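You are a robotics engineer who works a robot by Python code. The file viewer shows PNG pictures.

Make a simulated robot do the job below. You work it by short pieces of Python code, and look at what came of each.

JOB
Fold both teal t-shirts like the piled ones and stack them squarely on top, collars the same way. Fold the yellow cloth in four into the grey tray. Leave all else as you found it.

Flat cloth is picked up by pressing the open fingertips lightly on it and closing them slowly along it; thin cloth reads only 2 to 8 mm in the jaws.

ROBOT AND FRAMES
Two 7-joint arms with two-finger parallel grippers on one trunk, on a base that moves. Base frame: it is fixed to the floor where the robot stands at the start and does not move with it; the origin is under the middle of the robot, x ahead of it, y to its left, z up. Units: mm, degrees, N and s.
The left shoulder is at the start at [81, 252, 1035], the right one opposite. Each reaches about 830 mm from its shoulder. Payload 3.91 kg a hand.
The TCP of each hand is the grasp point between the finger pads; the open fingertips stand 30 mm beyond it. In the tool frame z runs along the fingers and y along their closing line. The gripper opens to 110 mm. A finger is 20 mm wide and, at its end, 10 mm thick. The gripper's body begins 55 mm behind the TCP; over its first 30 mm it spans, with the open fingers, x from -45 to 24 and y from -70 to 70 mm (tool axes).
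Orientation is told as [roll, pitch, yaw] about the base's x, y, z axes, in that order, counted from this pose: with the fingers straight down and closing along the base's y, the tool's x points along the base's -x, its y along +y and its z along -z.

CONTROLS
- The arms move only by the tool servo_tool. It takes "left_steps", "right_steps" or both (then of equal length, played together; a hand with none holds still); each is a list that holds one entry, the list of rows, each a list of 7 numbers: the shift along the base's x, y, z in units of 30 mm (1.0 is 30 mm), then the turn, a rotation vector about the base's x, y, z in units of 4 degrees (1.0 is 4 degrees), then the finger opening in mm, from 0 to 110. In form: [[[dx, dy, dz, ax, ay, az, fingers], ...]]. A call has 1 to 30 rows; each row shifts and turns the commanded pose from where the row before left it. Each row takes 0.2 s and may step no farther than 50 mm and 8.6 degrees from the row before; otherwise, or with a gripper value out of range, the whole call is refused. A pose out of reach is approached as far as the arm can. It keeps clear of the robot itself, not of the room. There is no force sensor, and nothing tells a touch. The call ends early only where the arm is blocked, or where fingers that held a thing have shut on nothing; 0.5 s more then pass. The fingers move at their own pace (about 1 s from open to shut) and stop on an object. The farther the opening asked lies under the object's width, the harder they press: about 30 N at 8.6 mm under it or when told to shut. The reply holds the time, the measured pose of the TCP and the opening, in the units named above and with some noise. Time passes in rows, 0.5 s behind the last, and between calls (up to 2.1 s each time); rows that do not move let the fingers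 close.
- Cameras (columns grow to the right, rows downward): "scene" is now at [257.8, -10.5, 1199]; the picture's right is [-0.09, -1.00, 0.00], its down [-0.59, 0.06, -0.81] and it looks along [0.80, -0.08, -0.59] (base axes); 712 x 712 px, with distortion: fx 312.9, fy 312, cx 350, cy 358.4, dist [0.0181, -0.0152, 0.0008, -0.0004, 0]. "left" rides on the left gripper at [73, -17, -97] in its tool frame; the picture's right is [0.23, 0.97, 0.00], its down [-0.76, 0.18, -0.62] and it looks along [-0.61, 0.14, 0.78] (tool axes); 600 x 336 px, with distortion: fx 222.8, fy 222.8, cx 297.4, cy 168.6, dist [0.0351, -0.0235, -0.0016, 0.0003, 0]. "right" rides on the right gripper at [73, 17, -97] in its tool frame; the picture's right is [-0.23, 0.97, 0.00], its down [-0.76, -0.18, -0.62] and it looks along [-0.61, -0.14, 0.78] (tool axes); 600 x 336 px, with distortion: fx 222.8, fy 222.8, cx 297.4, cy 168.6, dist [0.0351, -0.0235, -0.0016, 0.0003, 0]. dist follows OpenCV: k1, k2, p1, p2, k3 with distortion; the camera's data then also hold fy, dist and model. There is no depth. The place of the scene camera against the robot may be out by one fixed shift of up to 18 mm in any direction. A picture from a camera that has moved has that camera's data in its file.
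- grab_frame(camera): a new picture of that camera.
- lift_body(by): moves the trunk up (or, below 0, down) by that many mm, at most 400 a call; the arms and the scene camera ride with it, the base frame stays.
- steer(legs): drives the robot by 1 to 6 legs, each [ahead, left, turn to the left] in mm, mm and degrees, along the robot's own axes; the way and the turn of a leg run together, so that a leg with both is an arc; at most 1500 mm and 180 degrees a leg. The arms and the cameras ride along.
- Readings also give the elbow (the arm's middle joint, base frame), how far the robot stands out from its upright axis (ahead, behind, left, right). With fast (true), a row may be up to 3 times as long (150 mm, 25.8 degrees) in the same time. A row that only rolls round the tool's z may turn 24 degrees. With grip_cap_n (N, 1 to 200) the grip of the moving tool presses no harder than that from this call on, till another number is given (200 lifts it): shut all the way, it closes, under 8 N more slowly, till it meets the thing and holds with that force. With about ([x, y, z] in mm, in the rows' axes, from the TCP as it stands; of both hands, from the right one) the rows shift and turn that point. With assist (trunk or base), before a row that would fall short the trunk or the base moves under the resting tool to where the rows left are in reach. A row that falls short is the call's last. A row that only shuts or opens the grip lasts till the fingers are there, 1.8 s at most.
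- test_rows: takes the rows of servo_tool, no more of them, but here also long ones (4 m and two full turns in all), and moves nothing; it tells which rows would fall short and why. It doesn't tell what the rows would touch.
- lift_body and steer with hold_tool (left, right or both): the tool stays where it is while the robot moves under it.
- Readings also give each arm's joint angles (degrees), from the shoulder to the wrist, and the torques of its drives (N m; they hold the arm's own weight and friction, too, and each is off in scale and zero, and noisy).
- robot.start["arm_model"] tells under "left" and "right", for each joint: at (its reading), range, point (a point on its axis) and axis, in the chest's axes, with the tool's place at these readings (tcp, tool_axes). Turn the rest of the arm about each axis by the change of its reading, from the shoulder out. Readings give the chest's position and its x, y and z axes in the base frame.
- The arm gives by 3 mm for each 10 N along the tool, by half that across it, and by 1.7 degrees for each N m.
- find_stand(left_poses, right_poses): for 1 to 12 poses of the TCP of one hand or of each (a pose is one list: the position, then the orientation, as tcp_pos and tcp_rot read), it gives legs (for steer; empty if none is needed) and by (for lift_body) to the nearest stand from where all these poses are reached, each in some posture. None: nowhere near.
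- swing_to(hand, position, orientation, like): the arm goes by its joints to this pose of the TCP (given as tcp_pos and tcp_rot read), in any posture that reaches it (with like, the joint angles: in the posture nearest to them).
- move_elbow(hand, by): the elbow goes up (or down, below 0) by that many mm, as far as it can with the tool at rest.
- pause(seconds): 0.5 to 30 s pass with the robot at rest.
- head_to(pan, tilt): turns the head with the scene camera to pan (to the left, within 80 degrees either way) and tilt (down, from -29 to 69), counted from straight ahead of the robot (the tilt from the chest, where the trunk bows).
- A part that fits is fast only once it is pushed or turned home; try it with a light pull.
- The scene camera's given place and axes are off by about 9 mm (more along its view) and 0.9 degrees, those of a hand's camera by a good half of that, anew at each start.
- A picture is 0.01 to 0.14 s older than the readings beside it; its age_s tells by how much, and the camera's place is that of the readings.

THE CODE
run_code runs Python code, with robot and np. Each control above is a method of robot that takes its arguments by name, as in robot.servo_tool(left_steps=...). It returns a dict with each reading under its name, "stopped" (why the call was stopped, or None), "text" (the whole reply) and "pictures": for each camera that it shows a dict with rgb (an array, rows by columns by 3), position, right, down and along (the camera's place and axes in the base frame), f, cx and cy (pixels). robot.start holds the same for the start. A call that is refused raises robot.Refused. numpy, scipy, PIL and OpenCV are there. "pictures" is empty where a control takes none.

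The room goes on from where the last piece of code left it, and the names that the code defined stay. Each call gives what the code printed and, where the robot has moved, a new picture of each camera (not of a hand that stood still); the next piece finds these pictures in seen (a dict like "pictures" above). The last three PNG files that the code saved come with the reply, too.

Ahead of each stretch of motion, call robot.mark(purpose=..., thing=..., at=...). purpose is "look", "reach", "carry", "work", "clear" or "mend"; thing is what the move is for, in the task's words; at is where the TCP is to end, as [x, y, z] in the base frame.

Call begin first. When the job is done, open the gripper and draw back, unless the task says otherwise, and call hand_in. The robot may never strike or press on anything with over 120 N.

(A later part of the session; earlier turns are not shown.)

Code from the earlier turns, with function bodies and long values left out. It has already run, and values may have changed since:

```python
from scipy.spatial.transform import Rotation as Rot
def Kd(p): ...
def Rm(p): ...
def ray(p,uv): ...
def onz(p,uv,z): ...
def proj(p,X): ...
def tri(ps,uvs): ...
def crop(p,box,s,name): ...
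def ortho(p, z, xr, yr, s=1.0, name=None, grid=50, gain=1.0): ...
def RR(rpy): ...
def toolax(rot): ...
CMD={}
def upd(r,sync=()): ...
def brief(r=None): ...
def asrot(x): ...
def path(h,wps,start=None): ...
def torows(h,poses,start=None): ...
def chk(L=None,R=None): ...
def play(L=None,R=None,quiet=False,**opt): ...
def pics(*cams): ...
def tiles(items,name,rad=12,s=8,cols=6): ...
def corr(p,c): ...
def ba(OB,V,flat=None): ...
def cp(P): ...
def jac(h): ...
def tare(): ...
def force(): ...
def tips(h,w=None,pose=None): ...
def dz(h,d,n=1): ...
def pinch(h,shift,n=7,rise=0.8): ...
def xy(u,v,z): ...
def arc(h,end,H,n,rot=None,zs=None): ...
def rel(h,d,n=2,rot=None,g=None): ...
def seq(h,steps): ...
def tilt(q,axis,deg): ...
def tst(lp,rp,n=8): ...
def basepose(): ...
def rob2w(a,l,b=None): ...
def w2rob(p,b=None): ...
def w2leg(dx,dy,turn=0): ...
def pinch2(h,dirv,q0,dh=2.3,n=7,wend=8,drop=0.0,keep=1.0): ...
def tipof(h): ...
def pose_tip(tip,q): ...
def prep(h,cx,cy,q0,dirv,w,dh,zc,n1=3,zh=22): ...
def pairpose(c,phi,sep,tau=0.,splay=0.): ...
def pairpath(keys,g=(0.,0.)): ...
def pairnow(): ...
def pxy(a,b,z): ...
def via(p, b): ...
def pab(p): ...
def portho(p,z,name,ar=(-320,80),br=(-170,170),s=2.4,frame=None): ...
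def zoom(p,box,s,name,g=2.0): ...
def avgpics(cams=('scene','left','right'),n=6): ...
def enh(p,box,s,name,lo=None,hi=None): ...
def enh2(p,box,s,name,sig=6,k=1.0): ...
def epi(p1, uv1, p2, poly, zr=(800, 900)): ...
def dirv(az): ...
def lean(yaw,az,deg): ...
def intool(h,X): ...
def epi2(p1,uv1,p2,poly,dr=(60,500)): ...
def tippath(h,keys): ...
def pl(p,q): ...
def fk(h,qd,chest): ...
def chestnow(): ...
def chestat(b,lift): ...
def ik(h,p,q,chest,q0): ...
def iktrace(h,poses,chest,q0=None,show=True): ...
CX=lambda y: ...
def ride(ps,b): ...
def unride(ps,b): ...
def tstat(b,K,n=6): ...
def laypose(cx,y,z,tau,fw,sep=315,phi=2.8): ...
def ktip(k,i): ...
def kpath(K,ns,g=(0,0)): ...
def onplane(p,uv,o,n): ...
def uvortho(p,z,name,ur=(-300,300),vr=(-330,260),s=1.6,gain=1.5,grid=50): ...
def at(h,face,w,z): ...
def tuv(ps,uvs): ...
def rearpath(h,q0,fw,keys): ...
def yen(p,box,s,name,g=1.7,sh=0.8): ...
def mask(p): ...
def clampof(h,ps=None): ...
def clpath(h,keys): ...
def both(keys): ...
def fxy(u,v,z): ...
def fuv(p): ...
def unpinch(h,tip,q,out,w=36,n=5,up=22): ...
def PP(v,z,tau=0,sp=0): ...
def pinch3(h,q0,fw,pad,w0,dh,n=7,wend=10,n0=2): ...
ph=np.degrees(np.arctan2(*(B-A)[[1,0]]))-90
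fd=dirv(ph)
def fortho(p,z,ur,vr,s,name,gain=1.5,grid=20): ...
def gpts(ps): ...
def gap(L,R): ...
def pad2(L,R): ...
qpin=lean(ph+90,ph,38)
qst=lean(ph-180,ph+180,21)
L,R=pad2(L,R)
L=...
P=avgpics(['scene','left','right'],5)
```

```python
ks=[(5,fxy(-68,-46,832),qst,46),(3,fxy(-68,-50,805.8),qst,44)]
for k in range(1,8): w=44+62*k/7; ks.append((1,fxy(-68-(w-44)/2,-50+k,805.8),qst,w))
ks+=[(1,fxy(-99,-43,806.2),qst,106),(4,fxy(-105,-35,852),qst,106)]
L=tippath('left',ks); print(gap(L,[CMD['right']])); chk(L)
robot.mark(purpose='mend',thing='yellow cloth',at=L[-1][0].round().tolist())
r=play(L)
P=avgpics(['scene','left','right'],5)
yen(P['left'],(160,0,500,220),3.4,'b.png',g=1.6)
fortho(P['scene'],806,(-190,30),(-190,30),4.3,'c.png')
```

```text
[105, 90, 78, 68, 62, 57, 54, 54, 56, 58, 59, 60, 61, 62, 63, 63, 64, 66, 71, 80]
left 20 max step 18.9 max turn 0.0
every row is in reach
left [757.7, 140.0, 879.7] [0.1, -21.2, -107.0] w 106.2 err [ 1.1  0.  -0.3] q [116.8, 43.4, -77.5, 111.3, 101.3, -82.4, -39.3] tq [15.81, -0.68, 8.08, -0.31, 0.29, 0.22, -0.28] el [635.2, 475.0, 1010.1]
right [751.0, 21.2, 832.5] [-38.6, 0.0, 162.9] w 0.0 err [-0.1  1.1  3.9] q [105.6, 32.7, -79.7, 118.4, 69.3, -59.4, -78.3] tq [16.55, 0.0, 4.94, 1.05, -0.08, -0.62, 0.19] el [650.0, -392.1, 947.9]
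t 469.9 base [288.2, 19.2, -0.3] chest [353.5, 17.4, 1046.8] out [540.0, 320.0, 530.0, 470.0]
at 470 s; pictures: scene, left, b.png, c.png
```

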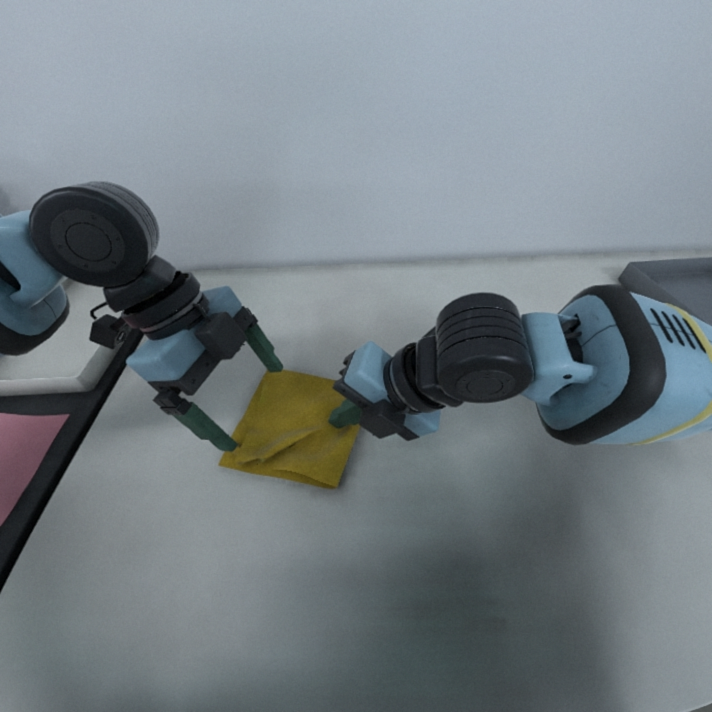

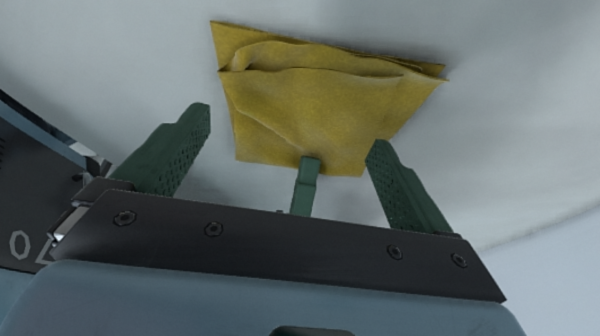

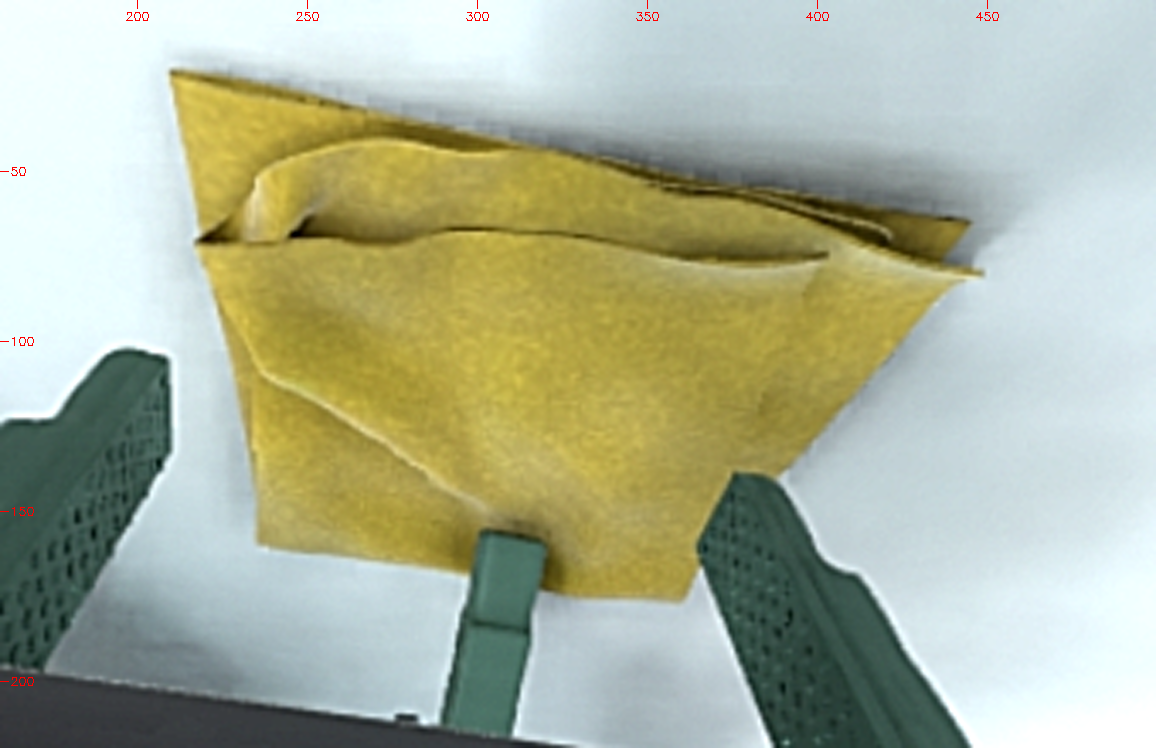

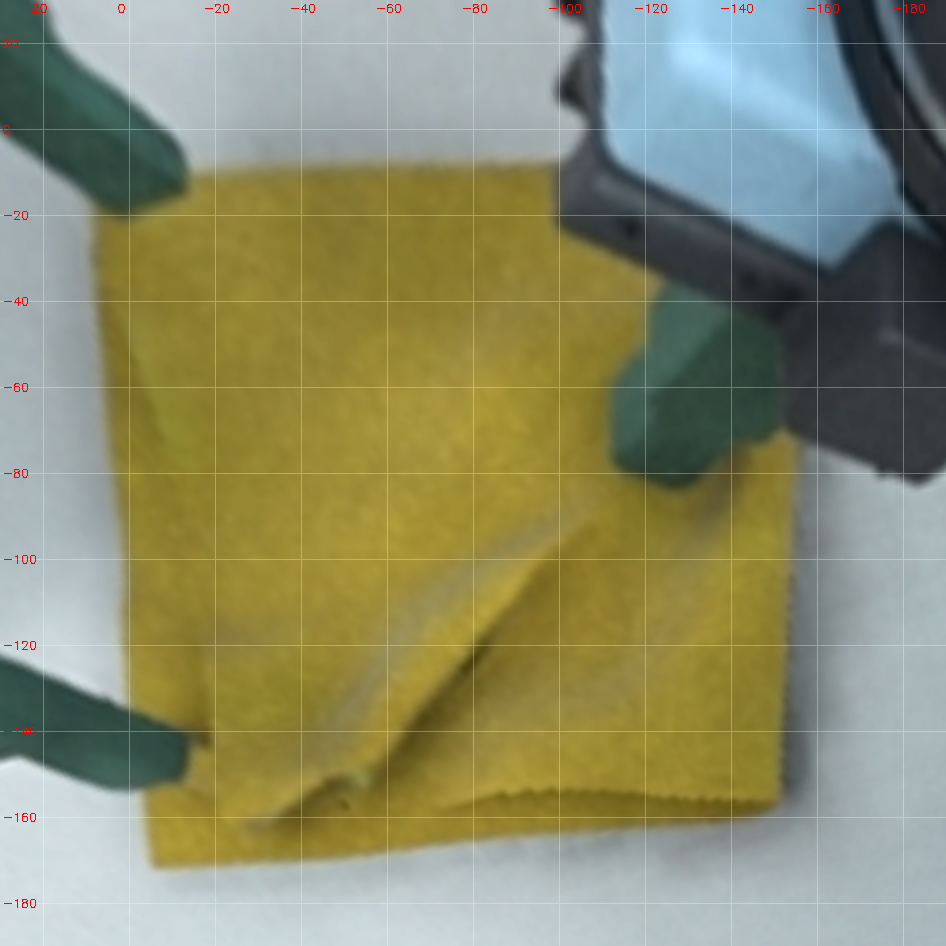

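```python
p2=ph+4.5; qL2=asrot([0,0,p2-90]); qR2=asrot([0,0,p2+90])
R=tippath('right',[(3,fxy(-75,-128,835),qpin,0),(7,fxy(-26,-143,850),qR2,40),(4,fxy(-25,-142,842),qR2,44)])
L=tippath('left',[(7,fxy(-150,-60,866),lean(-62,ph+180,12),70),(7,fxy(-138,-136,845),qL2,44)])
print(gap(L,R)); chk(L,R)
```

```text
[72, 66, 62, 51, 42, 38, 36, 35, 33, 27, 25, 23, 22, 22]
left 14 max step 17.099999999999998 max turn 7.24
right 14 max step 12.6 max turn 5.48
every row is in reach
at 470 s; pictures: scene
```

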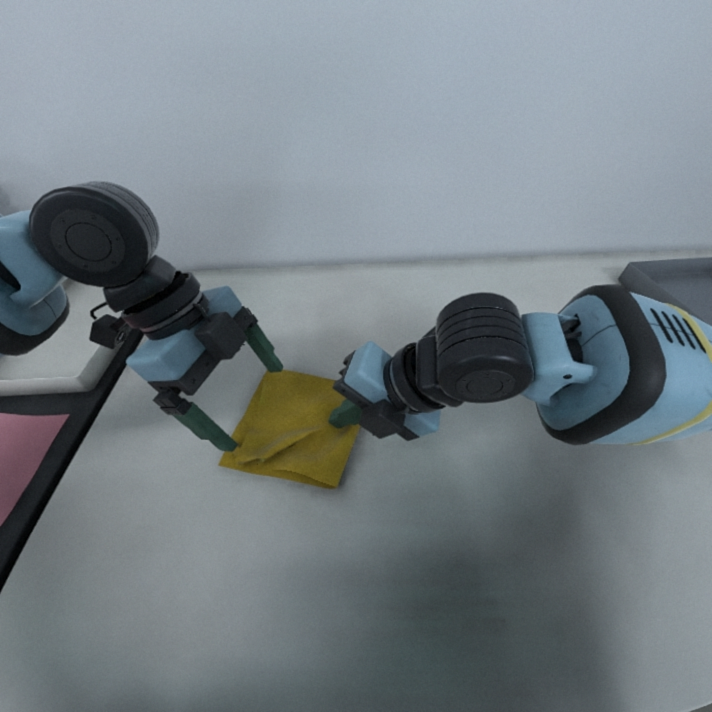

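```python
robot.mark(purpose='reach',thing='yellow cloth',at=R[-1][0].round().tolist())
r=play(L,R)
P=avgpics(['scene','left','right'],6)
fortho(P['right'],806,(-190,30),(-190,30),4.3,'a.png'); fortho(P['left'],806,(-190,30),(-190,30),4.3,'b.png')
```

```text
left [693.8, 43.4, 874.3] [0.2, -0.2, -12.6] w 44.1 err [ 1.6  0.5 -0.7] q [128.7, 19.8, -89.8, 115.4, 94.7, -89.9, 83.4] tq [15.35, 0.37, 7.64, -1.42, 0.03, 0.03, -0.27] el [694.9, 350.9, 1063.0]
right [799.3, 4.6, 872.2] [0.0, -0.1, 167.3] w 42.7 err [0.9 0.7 0.2] q [124.9, 13.7, -86.9, 90.6, 91.1, -93.3, -90.7] tq [23.3, -0.63, 8.39, 0.7, 0.07, 0.04, 0.21] el [699.1, -287.1, 1043.2]
t 473.2 base [288.2, 19.2, -0.3] chest [354.1, 17.5, 1046.8] out [610.0, 320.0, 390.0, 360.0]
at 473 s; pictures: scene, right, left, a.png, b.png
```

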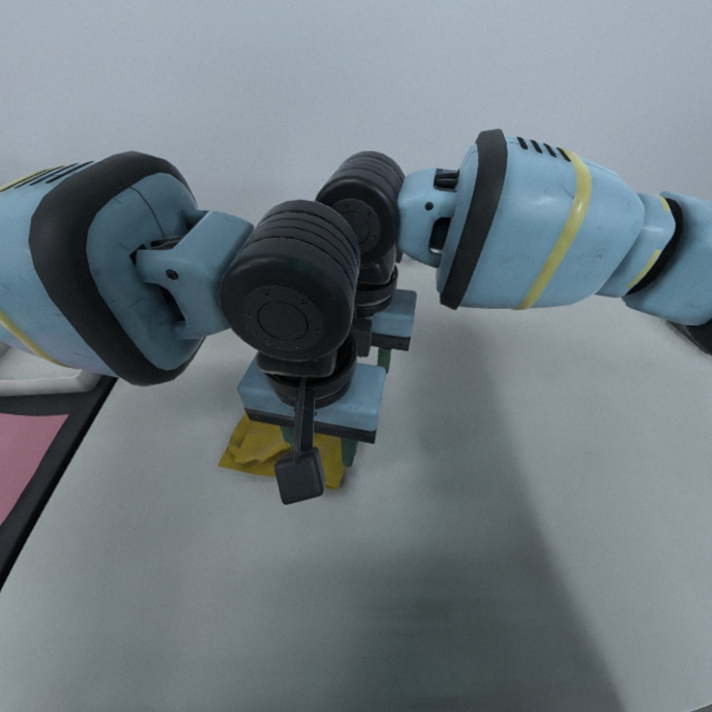

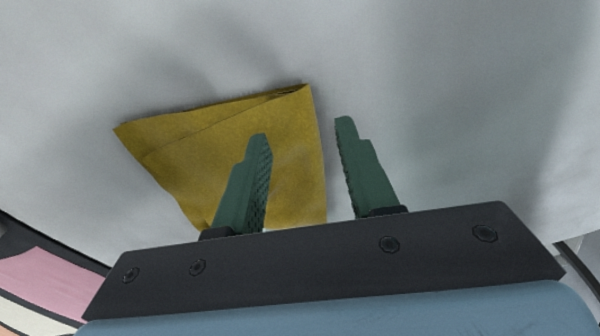

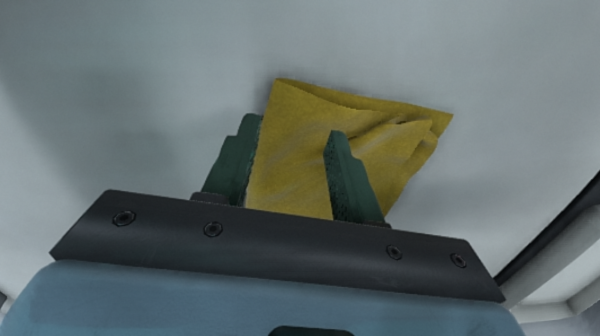

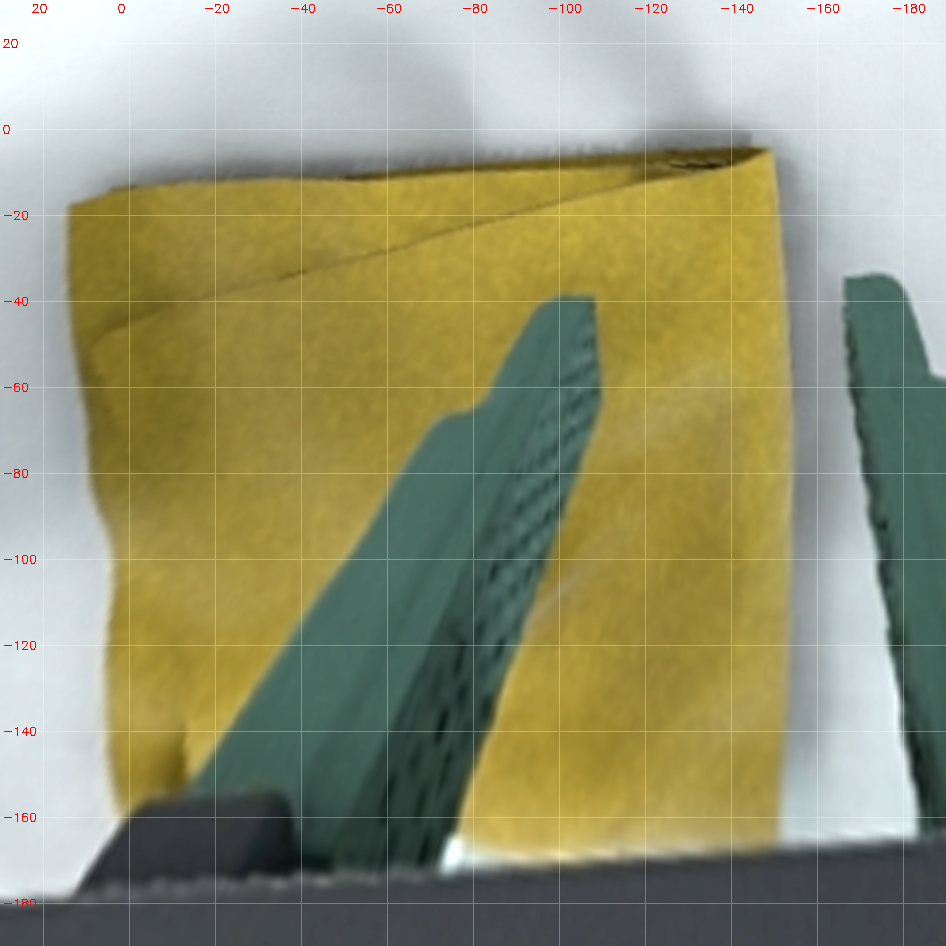

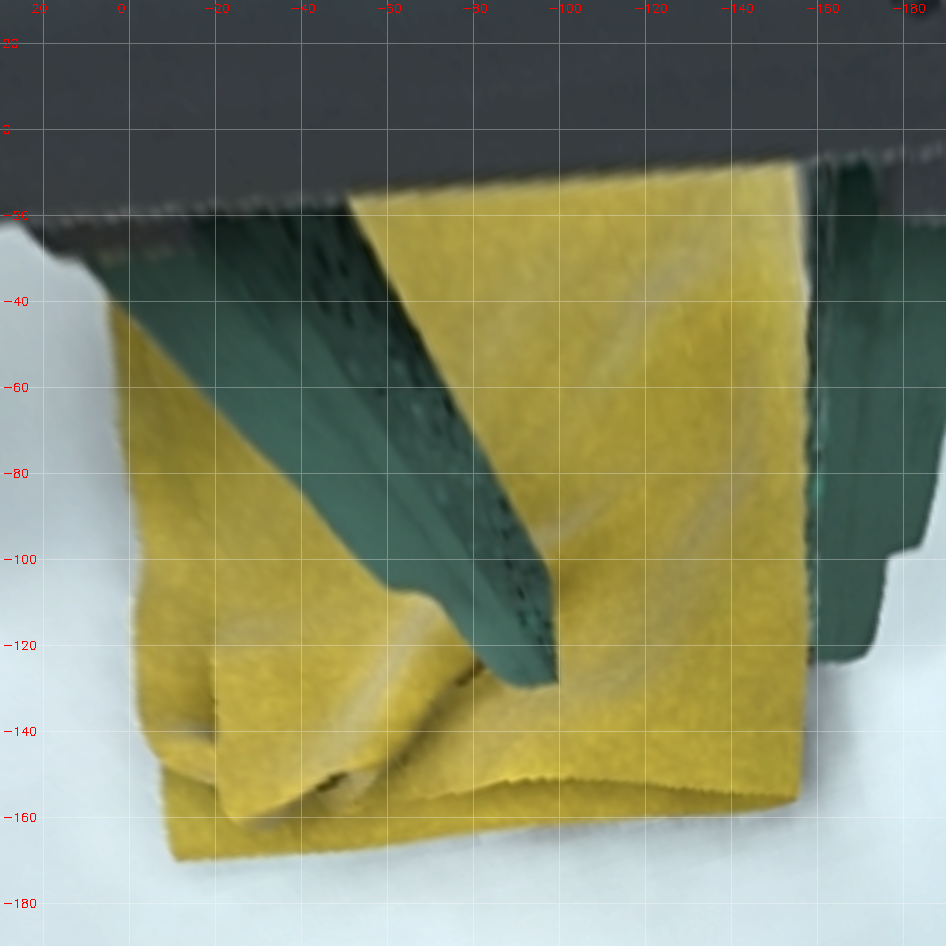

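```python
qpin=lean(p2+90,p2,32); qs2=lean(p2-90,p2+180,14)
R=tippath('right',[(6,fxy(-62,-128,830),qpin,0),(3,fxy(-64,-126,804),qpin,0)])
L=tippath('left',[(3,fxy(-140,-92,852),lean(p2-90,p2+180,5),25),(5,fxy(-114,-44,836),qs2,0),(3,fxy(-112,-44,803.2),qs2,0)])
L,R=pad2(L,R); print(gap(L,R)); chk(L,R)
```

```text
[14, 6, 4, 2, 3, 11, 20, 27, 29, 25, 27]
left 11 max step 17.7 max turn 1.8
right 11 max step 10.799999999999999 max turn 5.32
every row is in reach
at 473 s; pictures: scene
```

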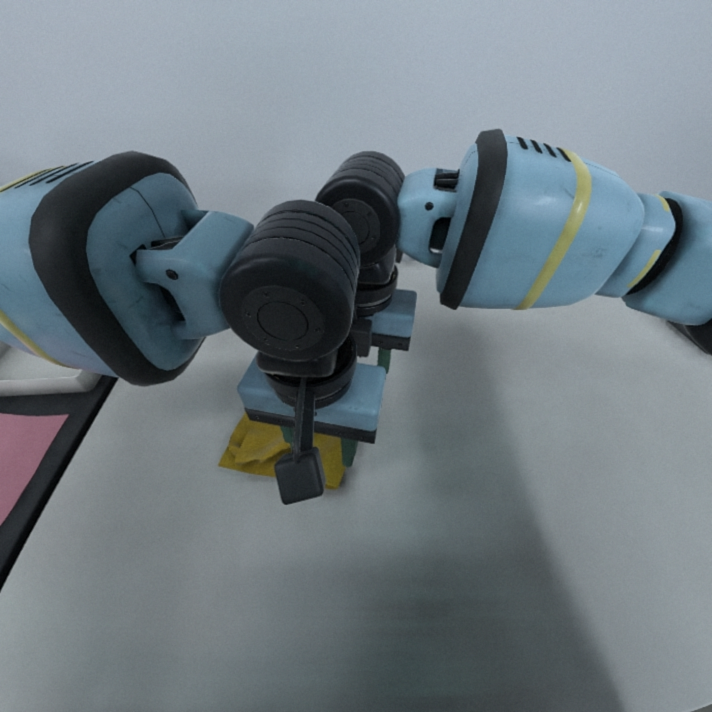

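```python
R=tippath('right',[(4,fxy(-25,-146,840),lean(p2+90,p2,20),15),(4,fxy(-60,-130,828),qpin,0),(3,fxy(-64,-126,804),qpin,0)])
L=tippath('left',[(4,fxy(-141,-70,852),lean(p2-90,p2+180,9),20),(4,fxy(-115,-44,836),qs2,0),(3,fxy(-112,-44,803.2),qs2,0)])
g_=gap(L,R); print(g_); chk(L,R)
if min(g_)>=18:
    robot.mark(purpose='mend',thing='yellow cloth',at=L[-1][0].round().tolist())
    r=play(L,R)
```

```text
[24, 25, 23, 20, 10, 15, 22, 28, 27, 27, 27]
left 11 max step 22.8 max turn 2.24
right 11 max step 12.9 max turn 5.0
every row is in reach
at 473 s; pictures: scene
```

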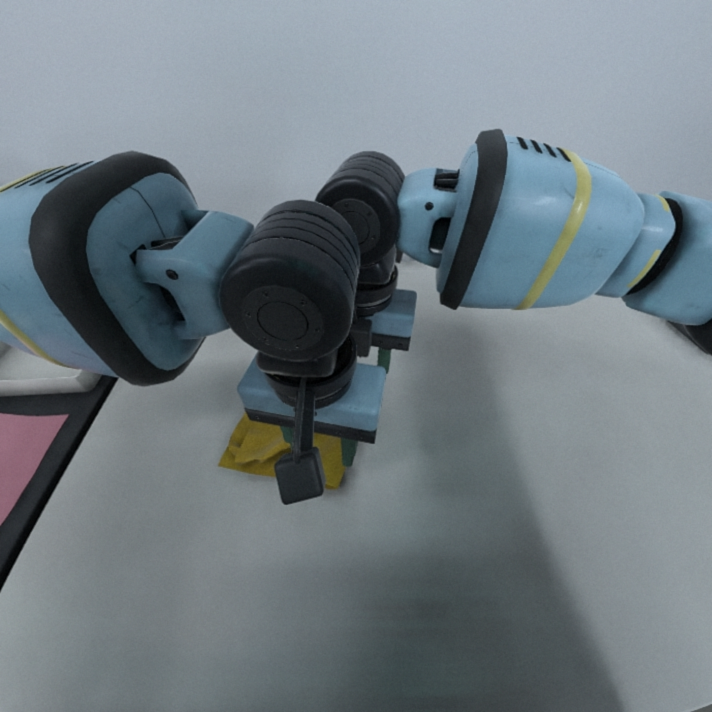

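```python
qpin=lean(p2+90,p2,35); qs2=lean(p2-90,p2+180,16)
R=tippath('right',[(5,fxy(-25,-146,840),lean(p2+90,p2,28),10),(4,fxy(-60,-130,828),qpin,0),(3,fxy(-64,-126,804.5),qpin,0)])
L=tippath('left',[(5,fxy(-141,-56,852),lean(p2-90,p2+180,14),12),(4,fxy(-115,-44,836),qs2,0),(3,fxy(-112,-44,803.4),qs2,0)])
g_=gap(L,R); print(g_); chk(L,R)
if min(g_)>=18:
    robot.mark(purpose='mend',thing='yellow cloth',at=L[-1][0].round().tolist())
    r=play(L,R)
```

```text
[25, 26, 25, 24, 35, 35, 36, 37, 38, 36, 35, 35]
left 12 max step 24.599999999999998 max turn 2.8
right 12 max step 13.2 max turn 5.6
every row is in reach
left [747.2, 131.3, 833.4] [-15.8, -0.5, -12.7] w 0.0 err [1.3 0.1 1.2] q [117.5, 41.9, -86.2, 114.9, 93.1, -77.7, 59.8] tq [14.24, -0.14, 6.76, -0.26, -0.03, -0.04, -0.19] el [640.0, 466.9, 1010.1]
right [763.1, 14.0, 832.9] [-35.2, 0.0, 167.3] w 0.0 err [1.  0.1 3.8] q [107.6, 32.0, -80.0, 113.9, 76.5, -61.4, -87.5] tq [17.01, -0.46, 5.36, 2.19, 0.21, -0.23, 0.23] el [655.0, -388.0, 958.9]
t 476.1 base [288.2, 19.2, -0.3] chest [353.2, 17.4, 1047.7] out [560.0, 320.0, 520.0, 470.0]
at 476 s; pictures: scene, right, left
```

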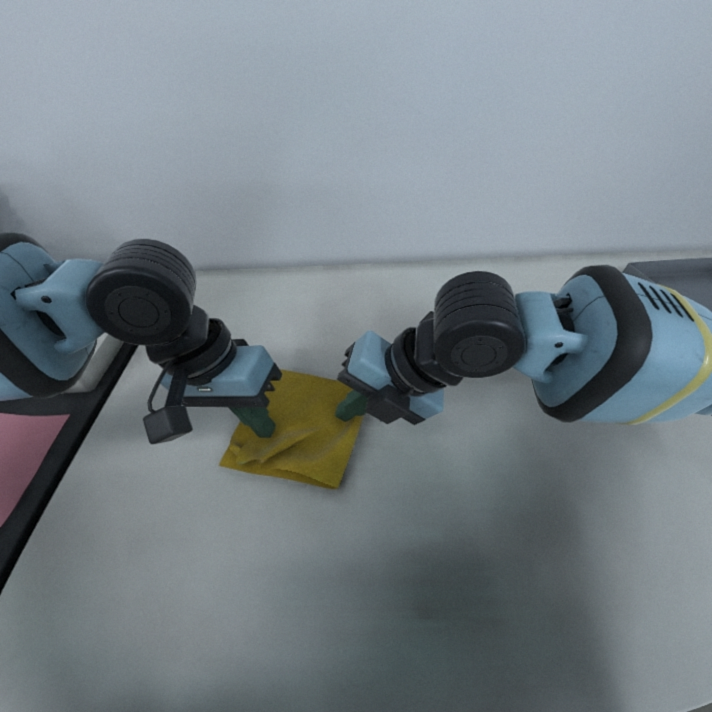

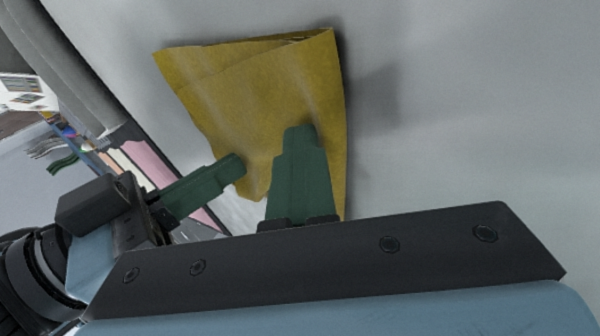

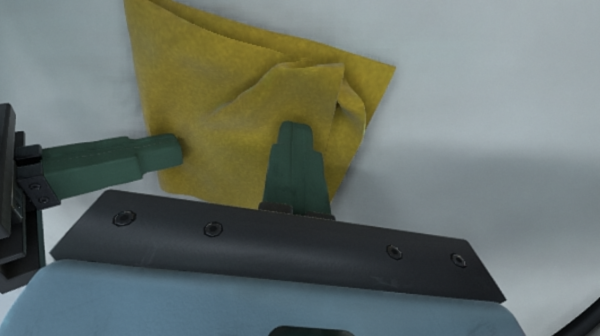

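```python
qs3=Rot.from_euler('z',-12,degrees=True)*qs2
L=tippath('left',[(1,fxy(-112,-44,802.6),qs2,0),(7,fxy(-90,-30,802.6),qs3,0)])
print(gap(L,[CMD['right']]))
robot.mark(purpose='mend',thing='yellow cloth',at=L[-1][0].round().tolist())
r=play(L)
P=avgpics(['scene','left','right'],6)
fortho(P['right'],806,(-190,30),(-190,30),4.3,'a.png'); fortho(P['left'],806,(-190,30),(-190,30),4.3,'b.png')
```

```text
[35, 34, 34, 34, 34, 35, 37, 39]
left [773.2, 136.9, 833.4] [-16.1, -0.5, -24.5] w 0.0 err [ 0.5 -0.7  2. ] q [117.9, 39.7, -86.1, 106.7, 97.4, -80.2, 41.7] tq [14.76, 0.36, 6.64, -1.41, -0.39, -0.23, -0.14] el [647.1, 457.0, 1010.1]
right [762.9, 14.1, 832.9] [-35.3, 0.0, 167.2] w 0.0 err [0.8 0.2 3.8] q [107.6, 32.0, -80.0, 113.9, 76.5, -61.3, -87.4] tq [17.31, -0.88, 5.48, 1.94, 0.24, -0.33, 0.18] el [654.9, -388.0, 958.0]
t 478.2 base [288.2, 19.2, -0.3] chest [353.1, 17.4, 1047.5] out [560.0, 320.0, 510.0, 470.0]
at 478 s; pictures: scene, left, a.png, b.png
```

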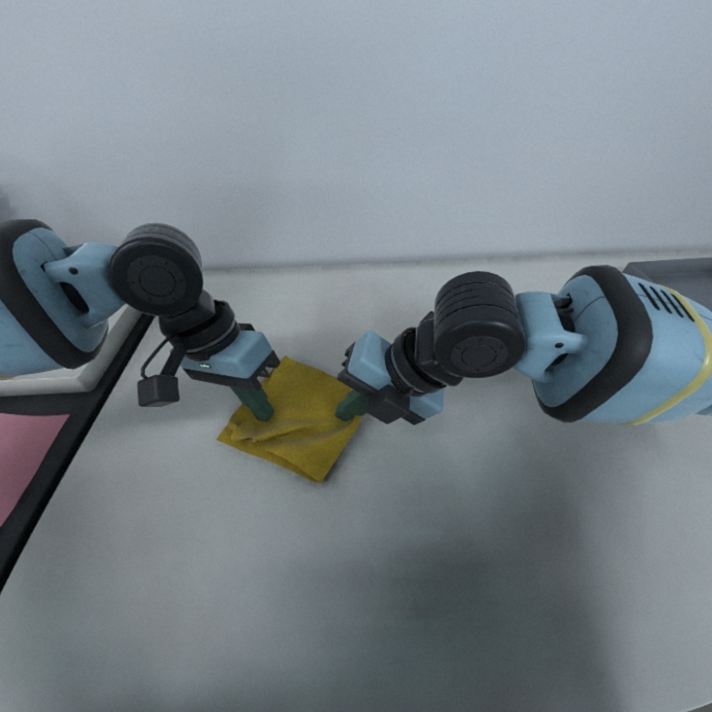

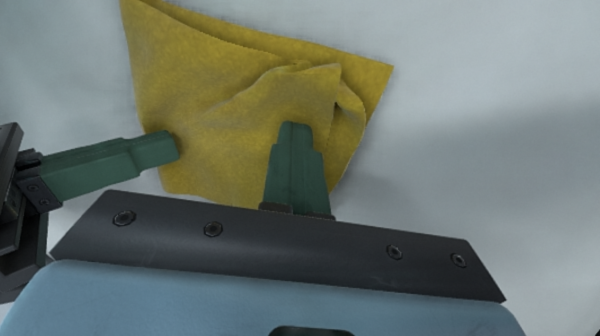

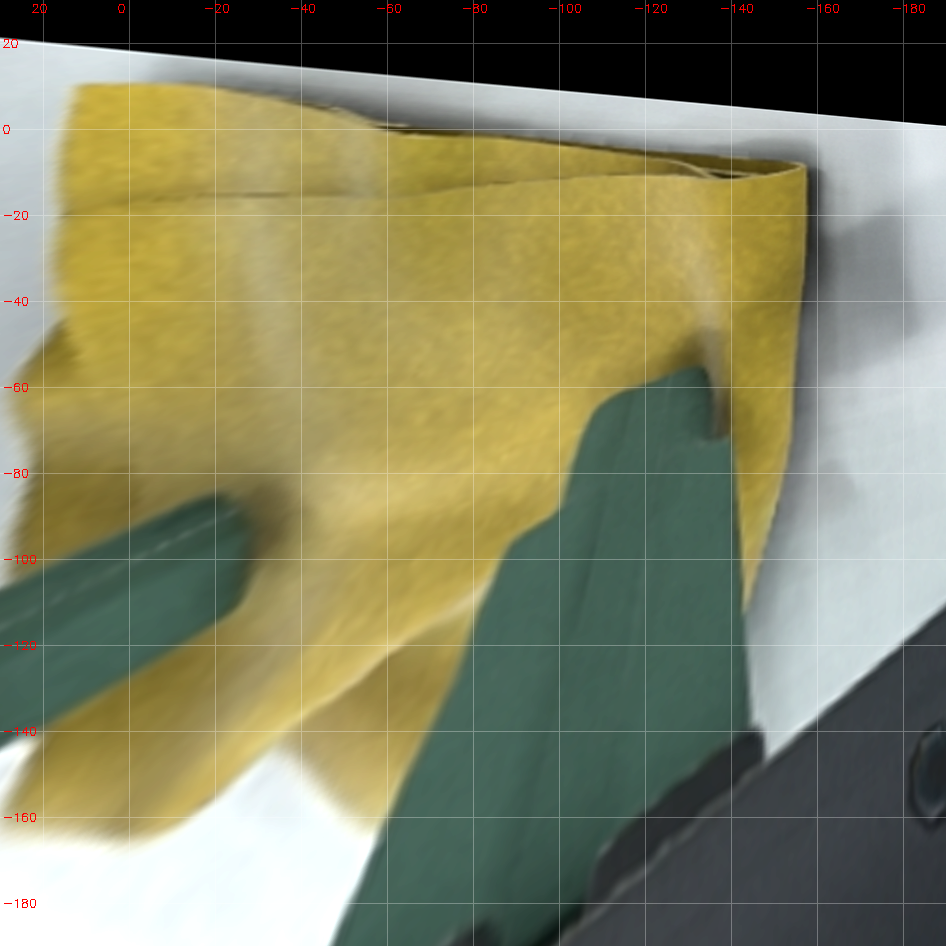

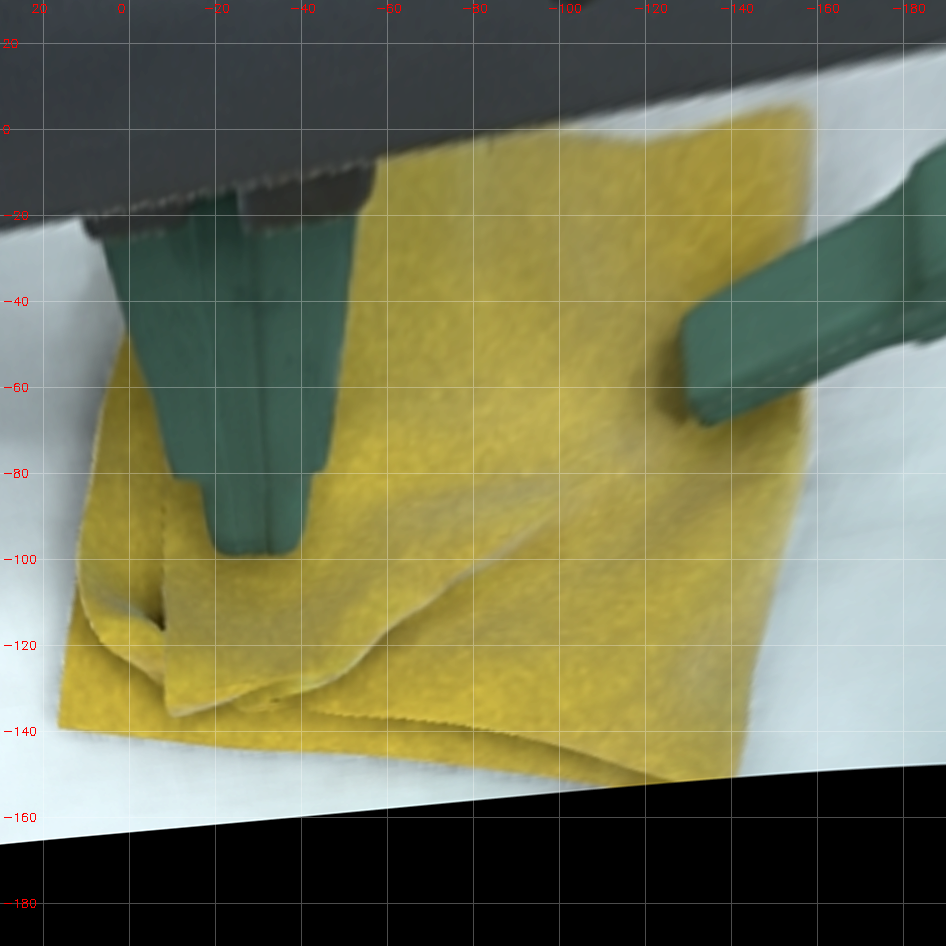

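```python
qL3=asrot([0,0,ph-90+2])
L=tippath('left',[(2,fxy(-89,-29,822),qs3,8),(5,fxy(-52,-16,838),qL3,26)])
print(gap(L,[CMD['right']])); chk(L)
robot.mark(purpose='mend',thing='yellow cloth',at=L[-1][0].round().tolist())
r=play(L)
P=avgpics(['scene','left','right'],6)
fortho(P['right'],806,(-190,30),(-190,30),4.3,'a.png'); fortho(P['left'],806,(-190,30),(-190,30),4.3,'b.png'); fortho(P['scene'],806,(-190,30),(-190,30),4.3,'c.png')
```

```text
[38, 39, 36, 34, 34, 33, 31]
left 7 max step 11.700000000000001 max turn 3.72
every row is in reach
left [810.9, 132.1, 867.9] [0.2, -0.1, -15.2] w 26.2 err [ 1.2 -0.1 -0.1] q [127.0, 30.3, -90.4, 99.4, 92.7, -90.9, 54.3] tq [17.25, -0.01, 8.88, -1.52, 0.05, 0.05, -0.21] el [675.1, 409.0, 1052.1]
right [763.1, 14.0, 832.9] [-35.3, 0.0, 167.3] w 0.0 err [1.  0.1 3.8] q [107.7, 32.0, -79.9, 114.0, 76.6, -61.5, -87.4] tq [17.33, -0.68, 5.56, 1.83, 0.16, -0.24, 0.18] el [654.9, -388.0, 958.0]
t 480.0 base [288.2, 19.2, -0.3] chest [353.6, 17.3, 1046.8] out [570.0, 320.0, 460.0, 470.0]
at 480 s; pictures: scene, left, a.png, b.png, c.png
```

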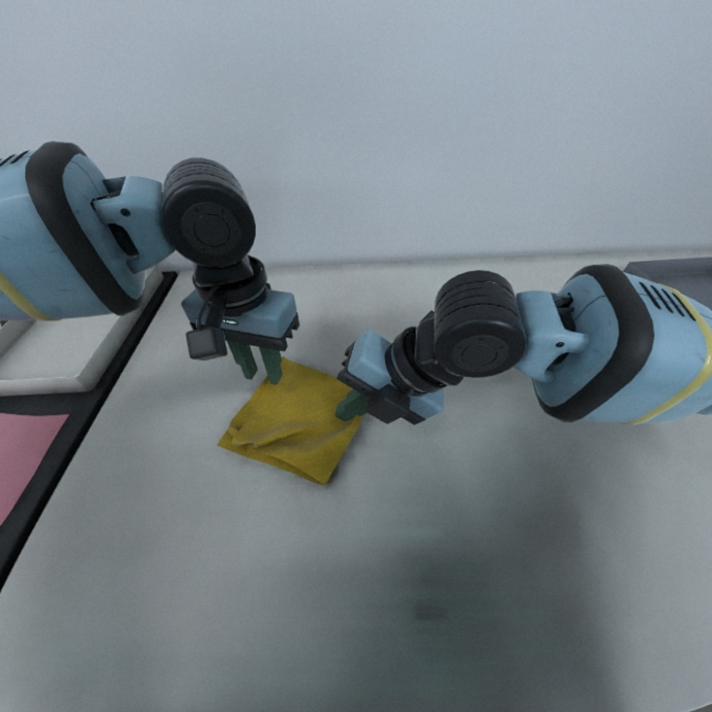

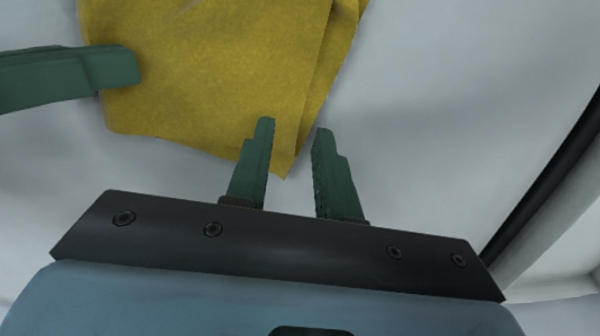

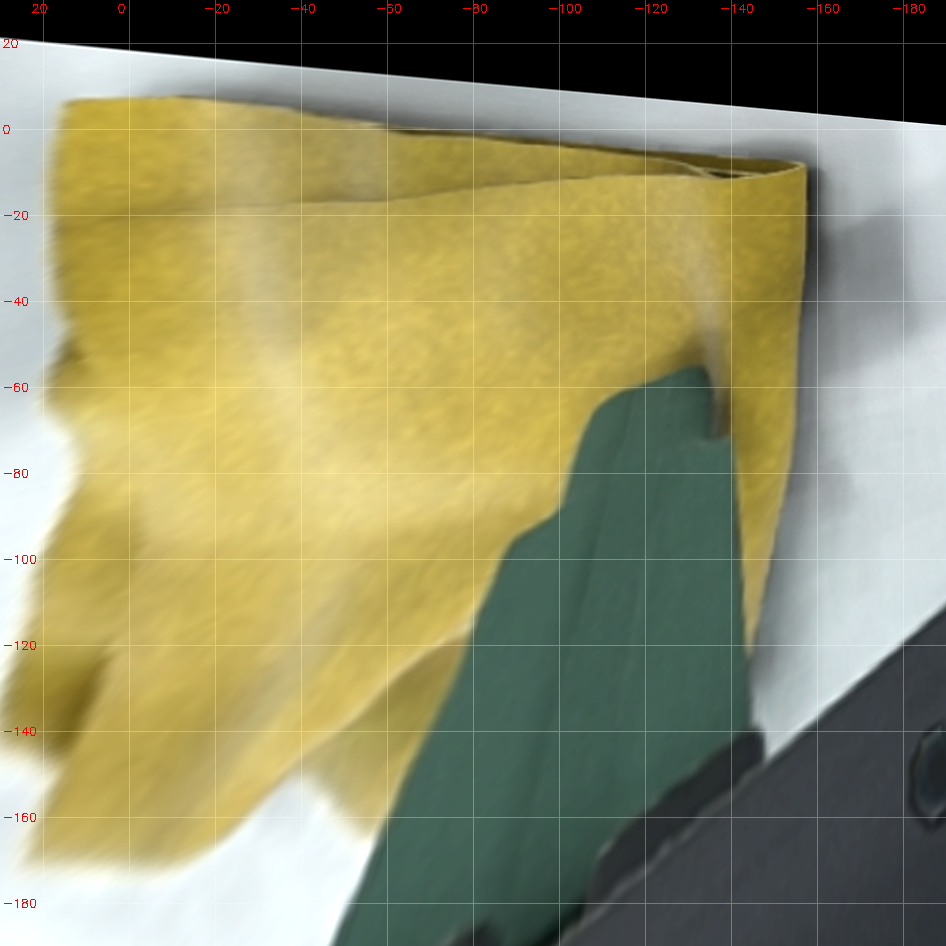

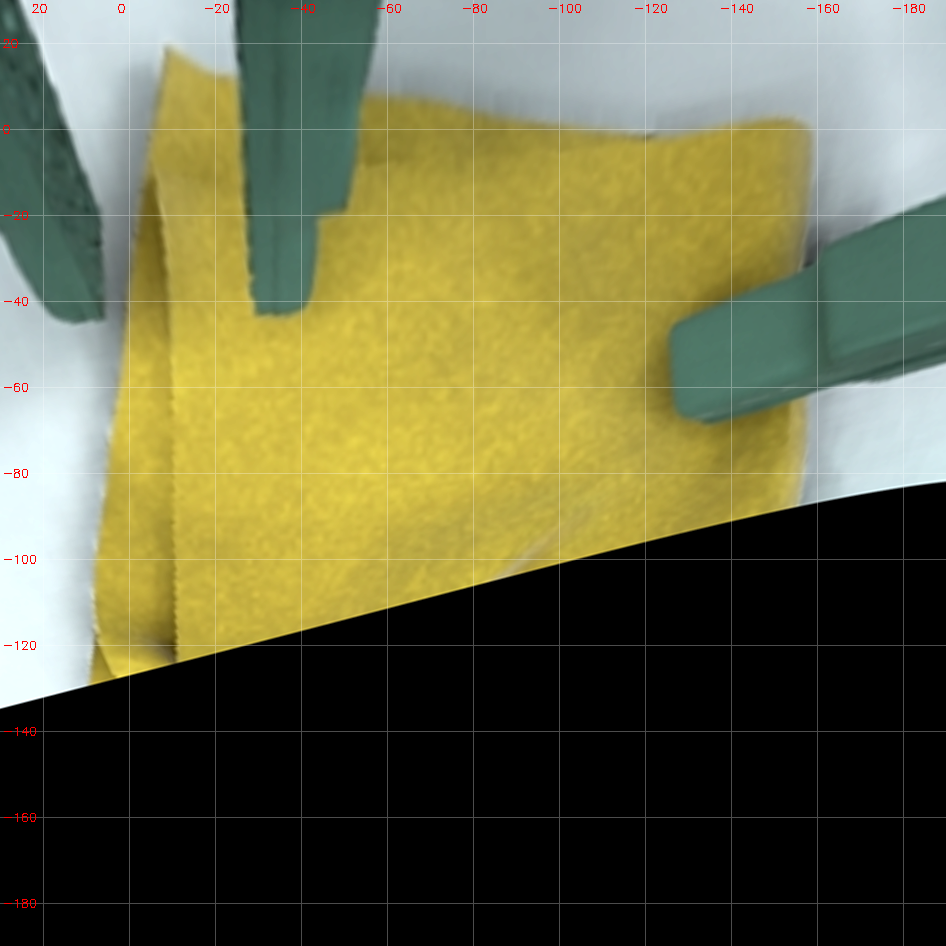

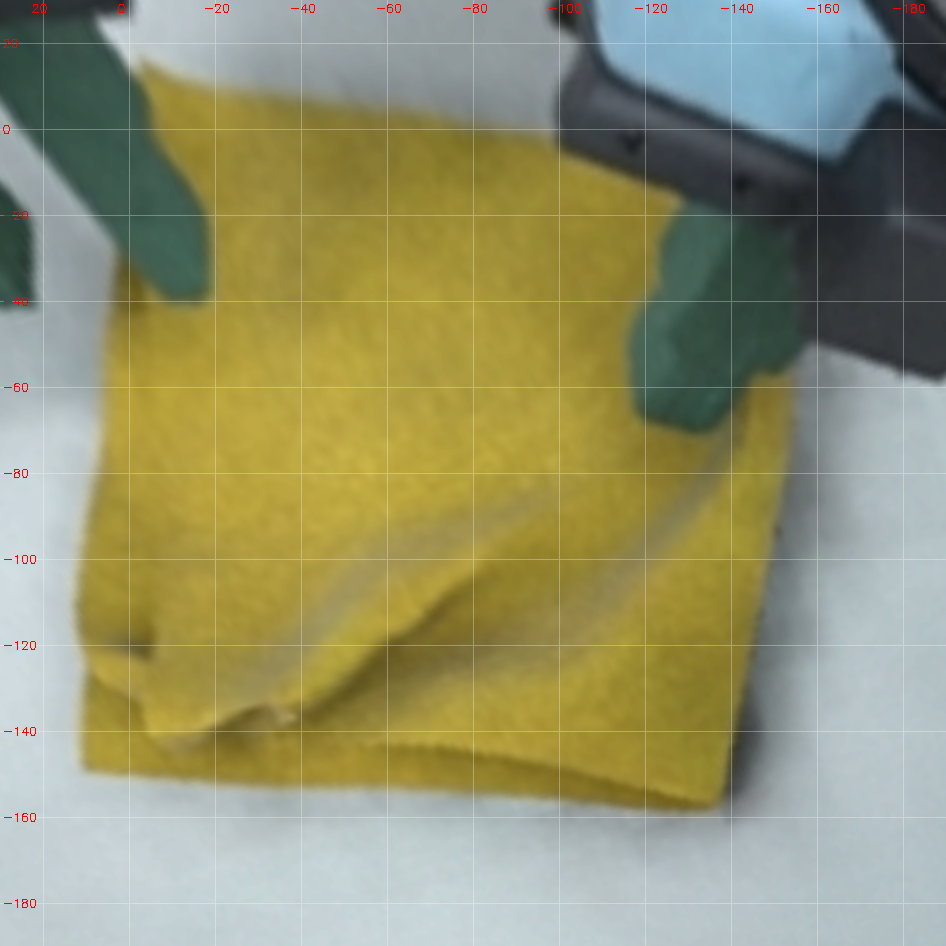

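```python
qL3=asrot([0,0,ph-90+1])
L=rearpath('left',qL3,fd,[(3,fxy(-44,-44,816),0,25),(3,fxy(-44,-44,801.6),-0.8,25)])
robot.mark(purpose='mend',thing='yellow cloth',at=L[-1][0].round().tolist())
r=play(L)
L=pinch3('left',qL3,fd,fxy(-44,-44,801.6),25,0.5,n=4,n0=1)
r=play(L)
P=avgpics(['scene','left','right'],4)
yen(P['left'],(180,30,420,210),4.5,'b.png',g=1.6); yen(P['right'],(120,0,360,200),4.5,'a.png',g=1.6)
```

```text
left [813.8, 114.9, 833.2] [-0.8, -0.3, -16.1] w 25.2 err [ 1.1 -0.6  1.8] q [123.2, 27.9, -91.4, 97.6, 89.5, -87.7, 54.0] tq [15.79, -0.51, 6.8, -1.11, 0.2, -0.1, -0.23] el [680.8, 396.0, 1031.9]
right [763.0, 14.0, 832.9] [-35.3, 0.0, 167.3] w 0.0 err [0.9 0.1 3.8] q [107.7, 32.0, -79.9, 114.0, 76.6, -61.4, -87.4] tq [17.53, -0.68, 5.5, 1.95, 0.22, -0.32, 0.19] el [654.9, -388.0, 958.0]
t 481.8 base [288.2, 19.2, -0.3] chest [353.4, 17.2, 1046.8] out [570.0, 320.0, 440.0, 470.0]
left [811.6, 106.1, 833.2] [-1.1, -0.3, -16.0] w 0.0 err [1.8 0.3 1.1] q [123.0, 26.8, -91.1, 97.3, 89.5, -87.6, 54.9] tq [16.15, -1.42, 7.49, -1.06, 0.06, 0.21, -0.22] el [684.1, 390.1, 1031.2]
right [763.0, 14.0, 832.9] [-35.3, 0.0, 167.3] w 0.0 err [0.9 0.1 3.8] q [107.7, 32.0, -79.9, 114.0, 76.6, -61.5, -87.4] tq [17.5, -0.84, 5.57, 2.03, 0.2, -0.27, 0.23] el [654.9, -388.0, 958.0]
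t 483.5 base [288.2, 19.2, -0.3] chest [353.4, 17.3, 1046.8] out [570.0, 320.0, 440.0, 470.0]
at 484 s; pictures: scene, left, b.png, a.png
```

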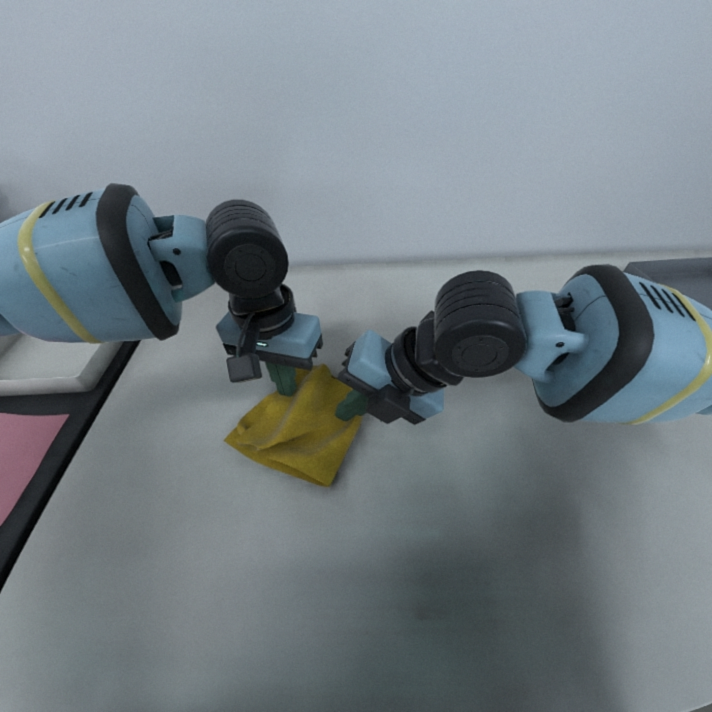

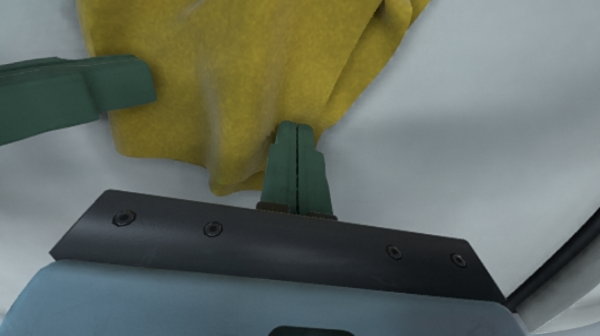

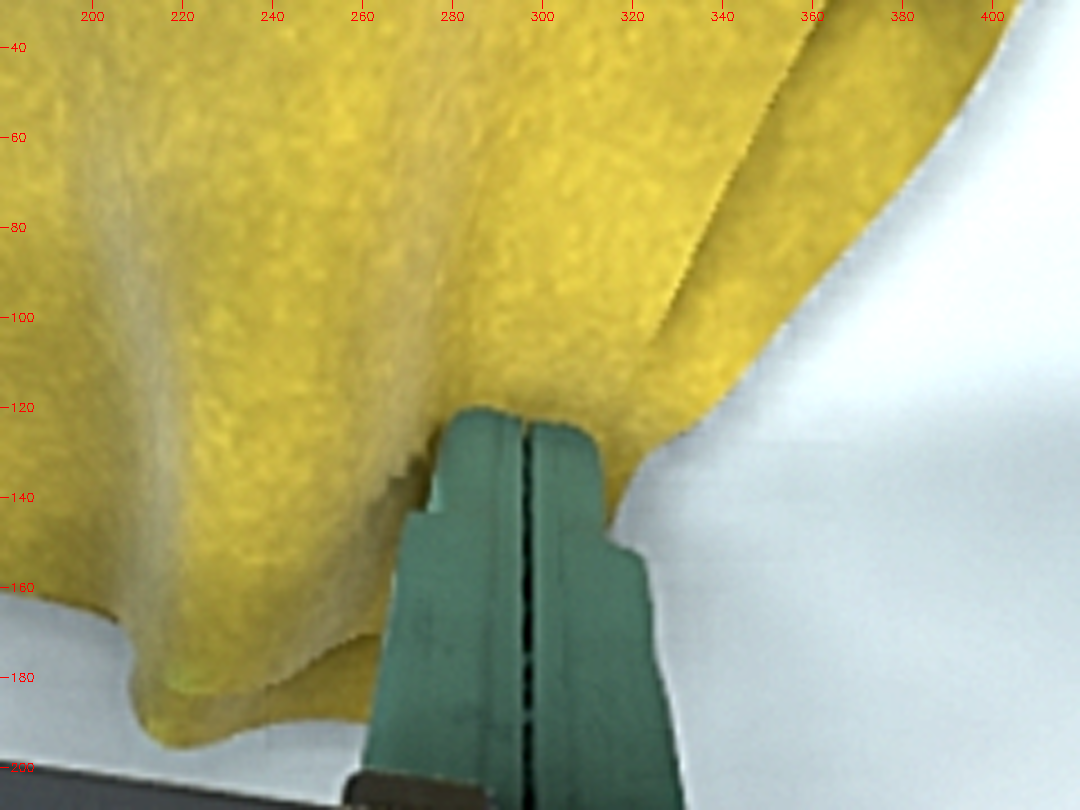

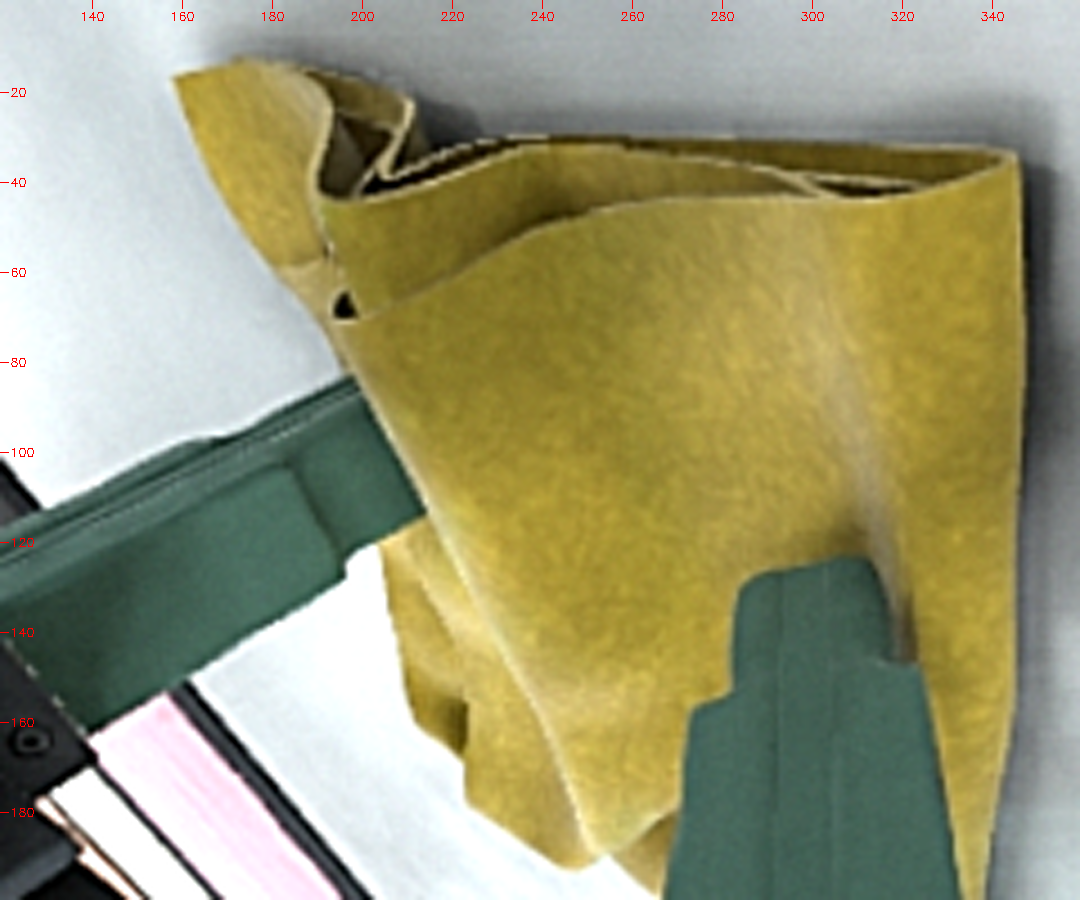

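```python
t0=tipof('left'); print(fuv(t0))
L=tippath('left',[(1,t0+[0,0,-0.6],None,0),(6,t0+25*fd+[0,0,-0.6],None,0),(2,t0+26*fd+[0,0,16],None,0),(5,fxy(-120,4,832),None,0)])
robot.mark(purpose='mend',thing='yellow cloth',at=L[-1][0].round().tolist())
r=play(L)
P=avgpics(['scene','left','right'],6)
fortho(P['right'],806,(-190,30),(-190,30),4.3,'a.png'); fortho(P['left'],806,(-190,30),(-190,30),4.3,'b.png'); fortho(P['scene'],806,(-190,30),(-190,30),4.3,'c.png')
```

```text
[-44.1 -42.  802.1]
left [751.8, 172.2, 862.0] [-1.3, -0.3, -16.0] w 0.0 err [1.  0.1 0. ] q [126.5, 41.5, -90.3, 115.9, 92.9, -89.2, 58.8] tq [15.44, -0.93, 7.83, -1.92, 0.21, -0.09, -0.23] el [643.0, 464.9, 1048.1]
right [763.1, 13.9, 832.9] [-35.3, 0.0, 167.3] w 0.0 err [1.  0.  3.8] q [107.7, 32.1, -79.9, 114.0, 76.6, -61.5, -87.4] tq [17.85, -1.04, 5.43, 1.92, 0.13, -0.34, 0.23] el [655.0, -389.1, 957.8]
t 486.9 base [288.2, 19.2, -0.3] chest [353.7, 17.3, 1046.7] out [560.0, 320.0, 510.0, 470.0]
at 487 s; pictures: scene, left, a.png, b.png, c.png
```

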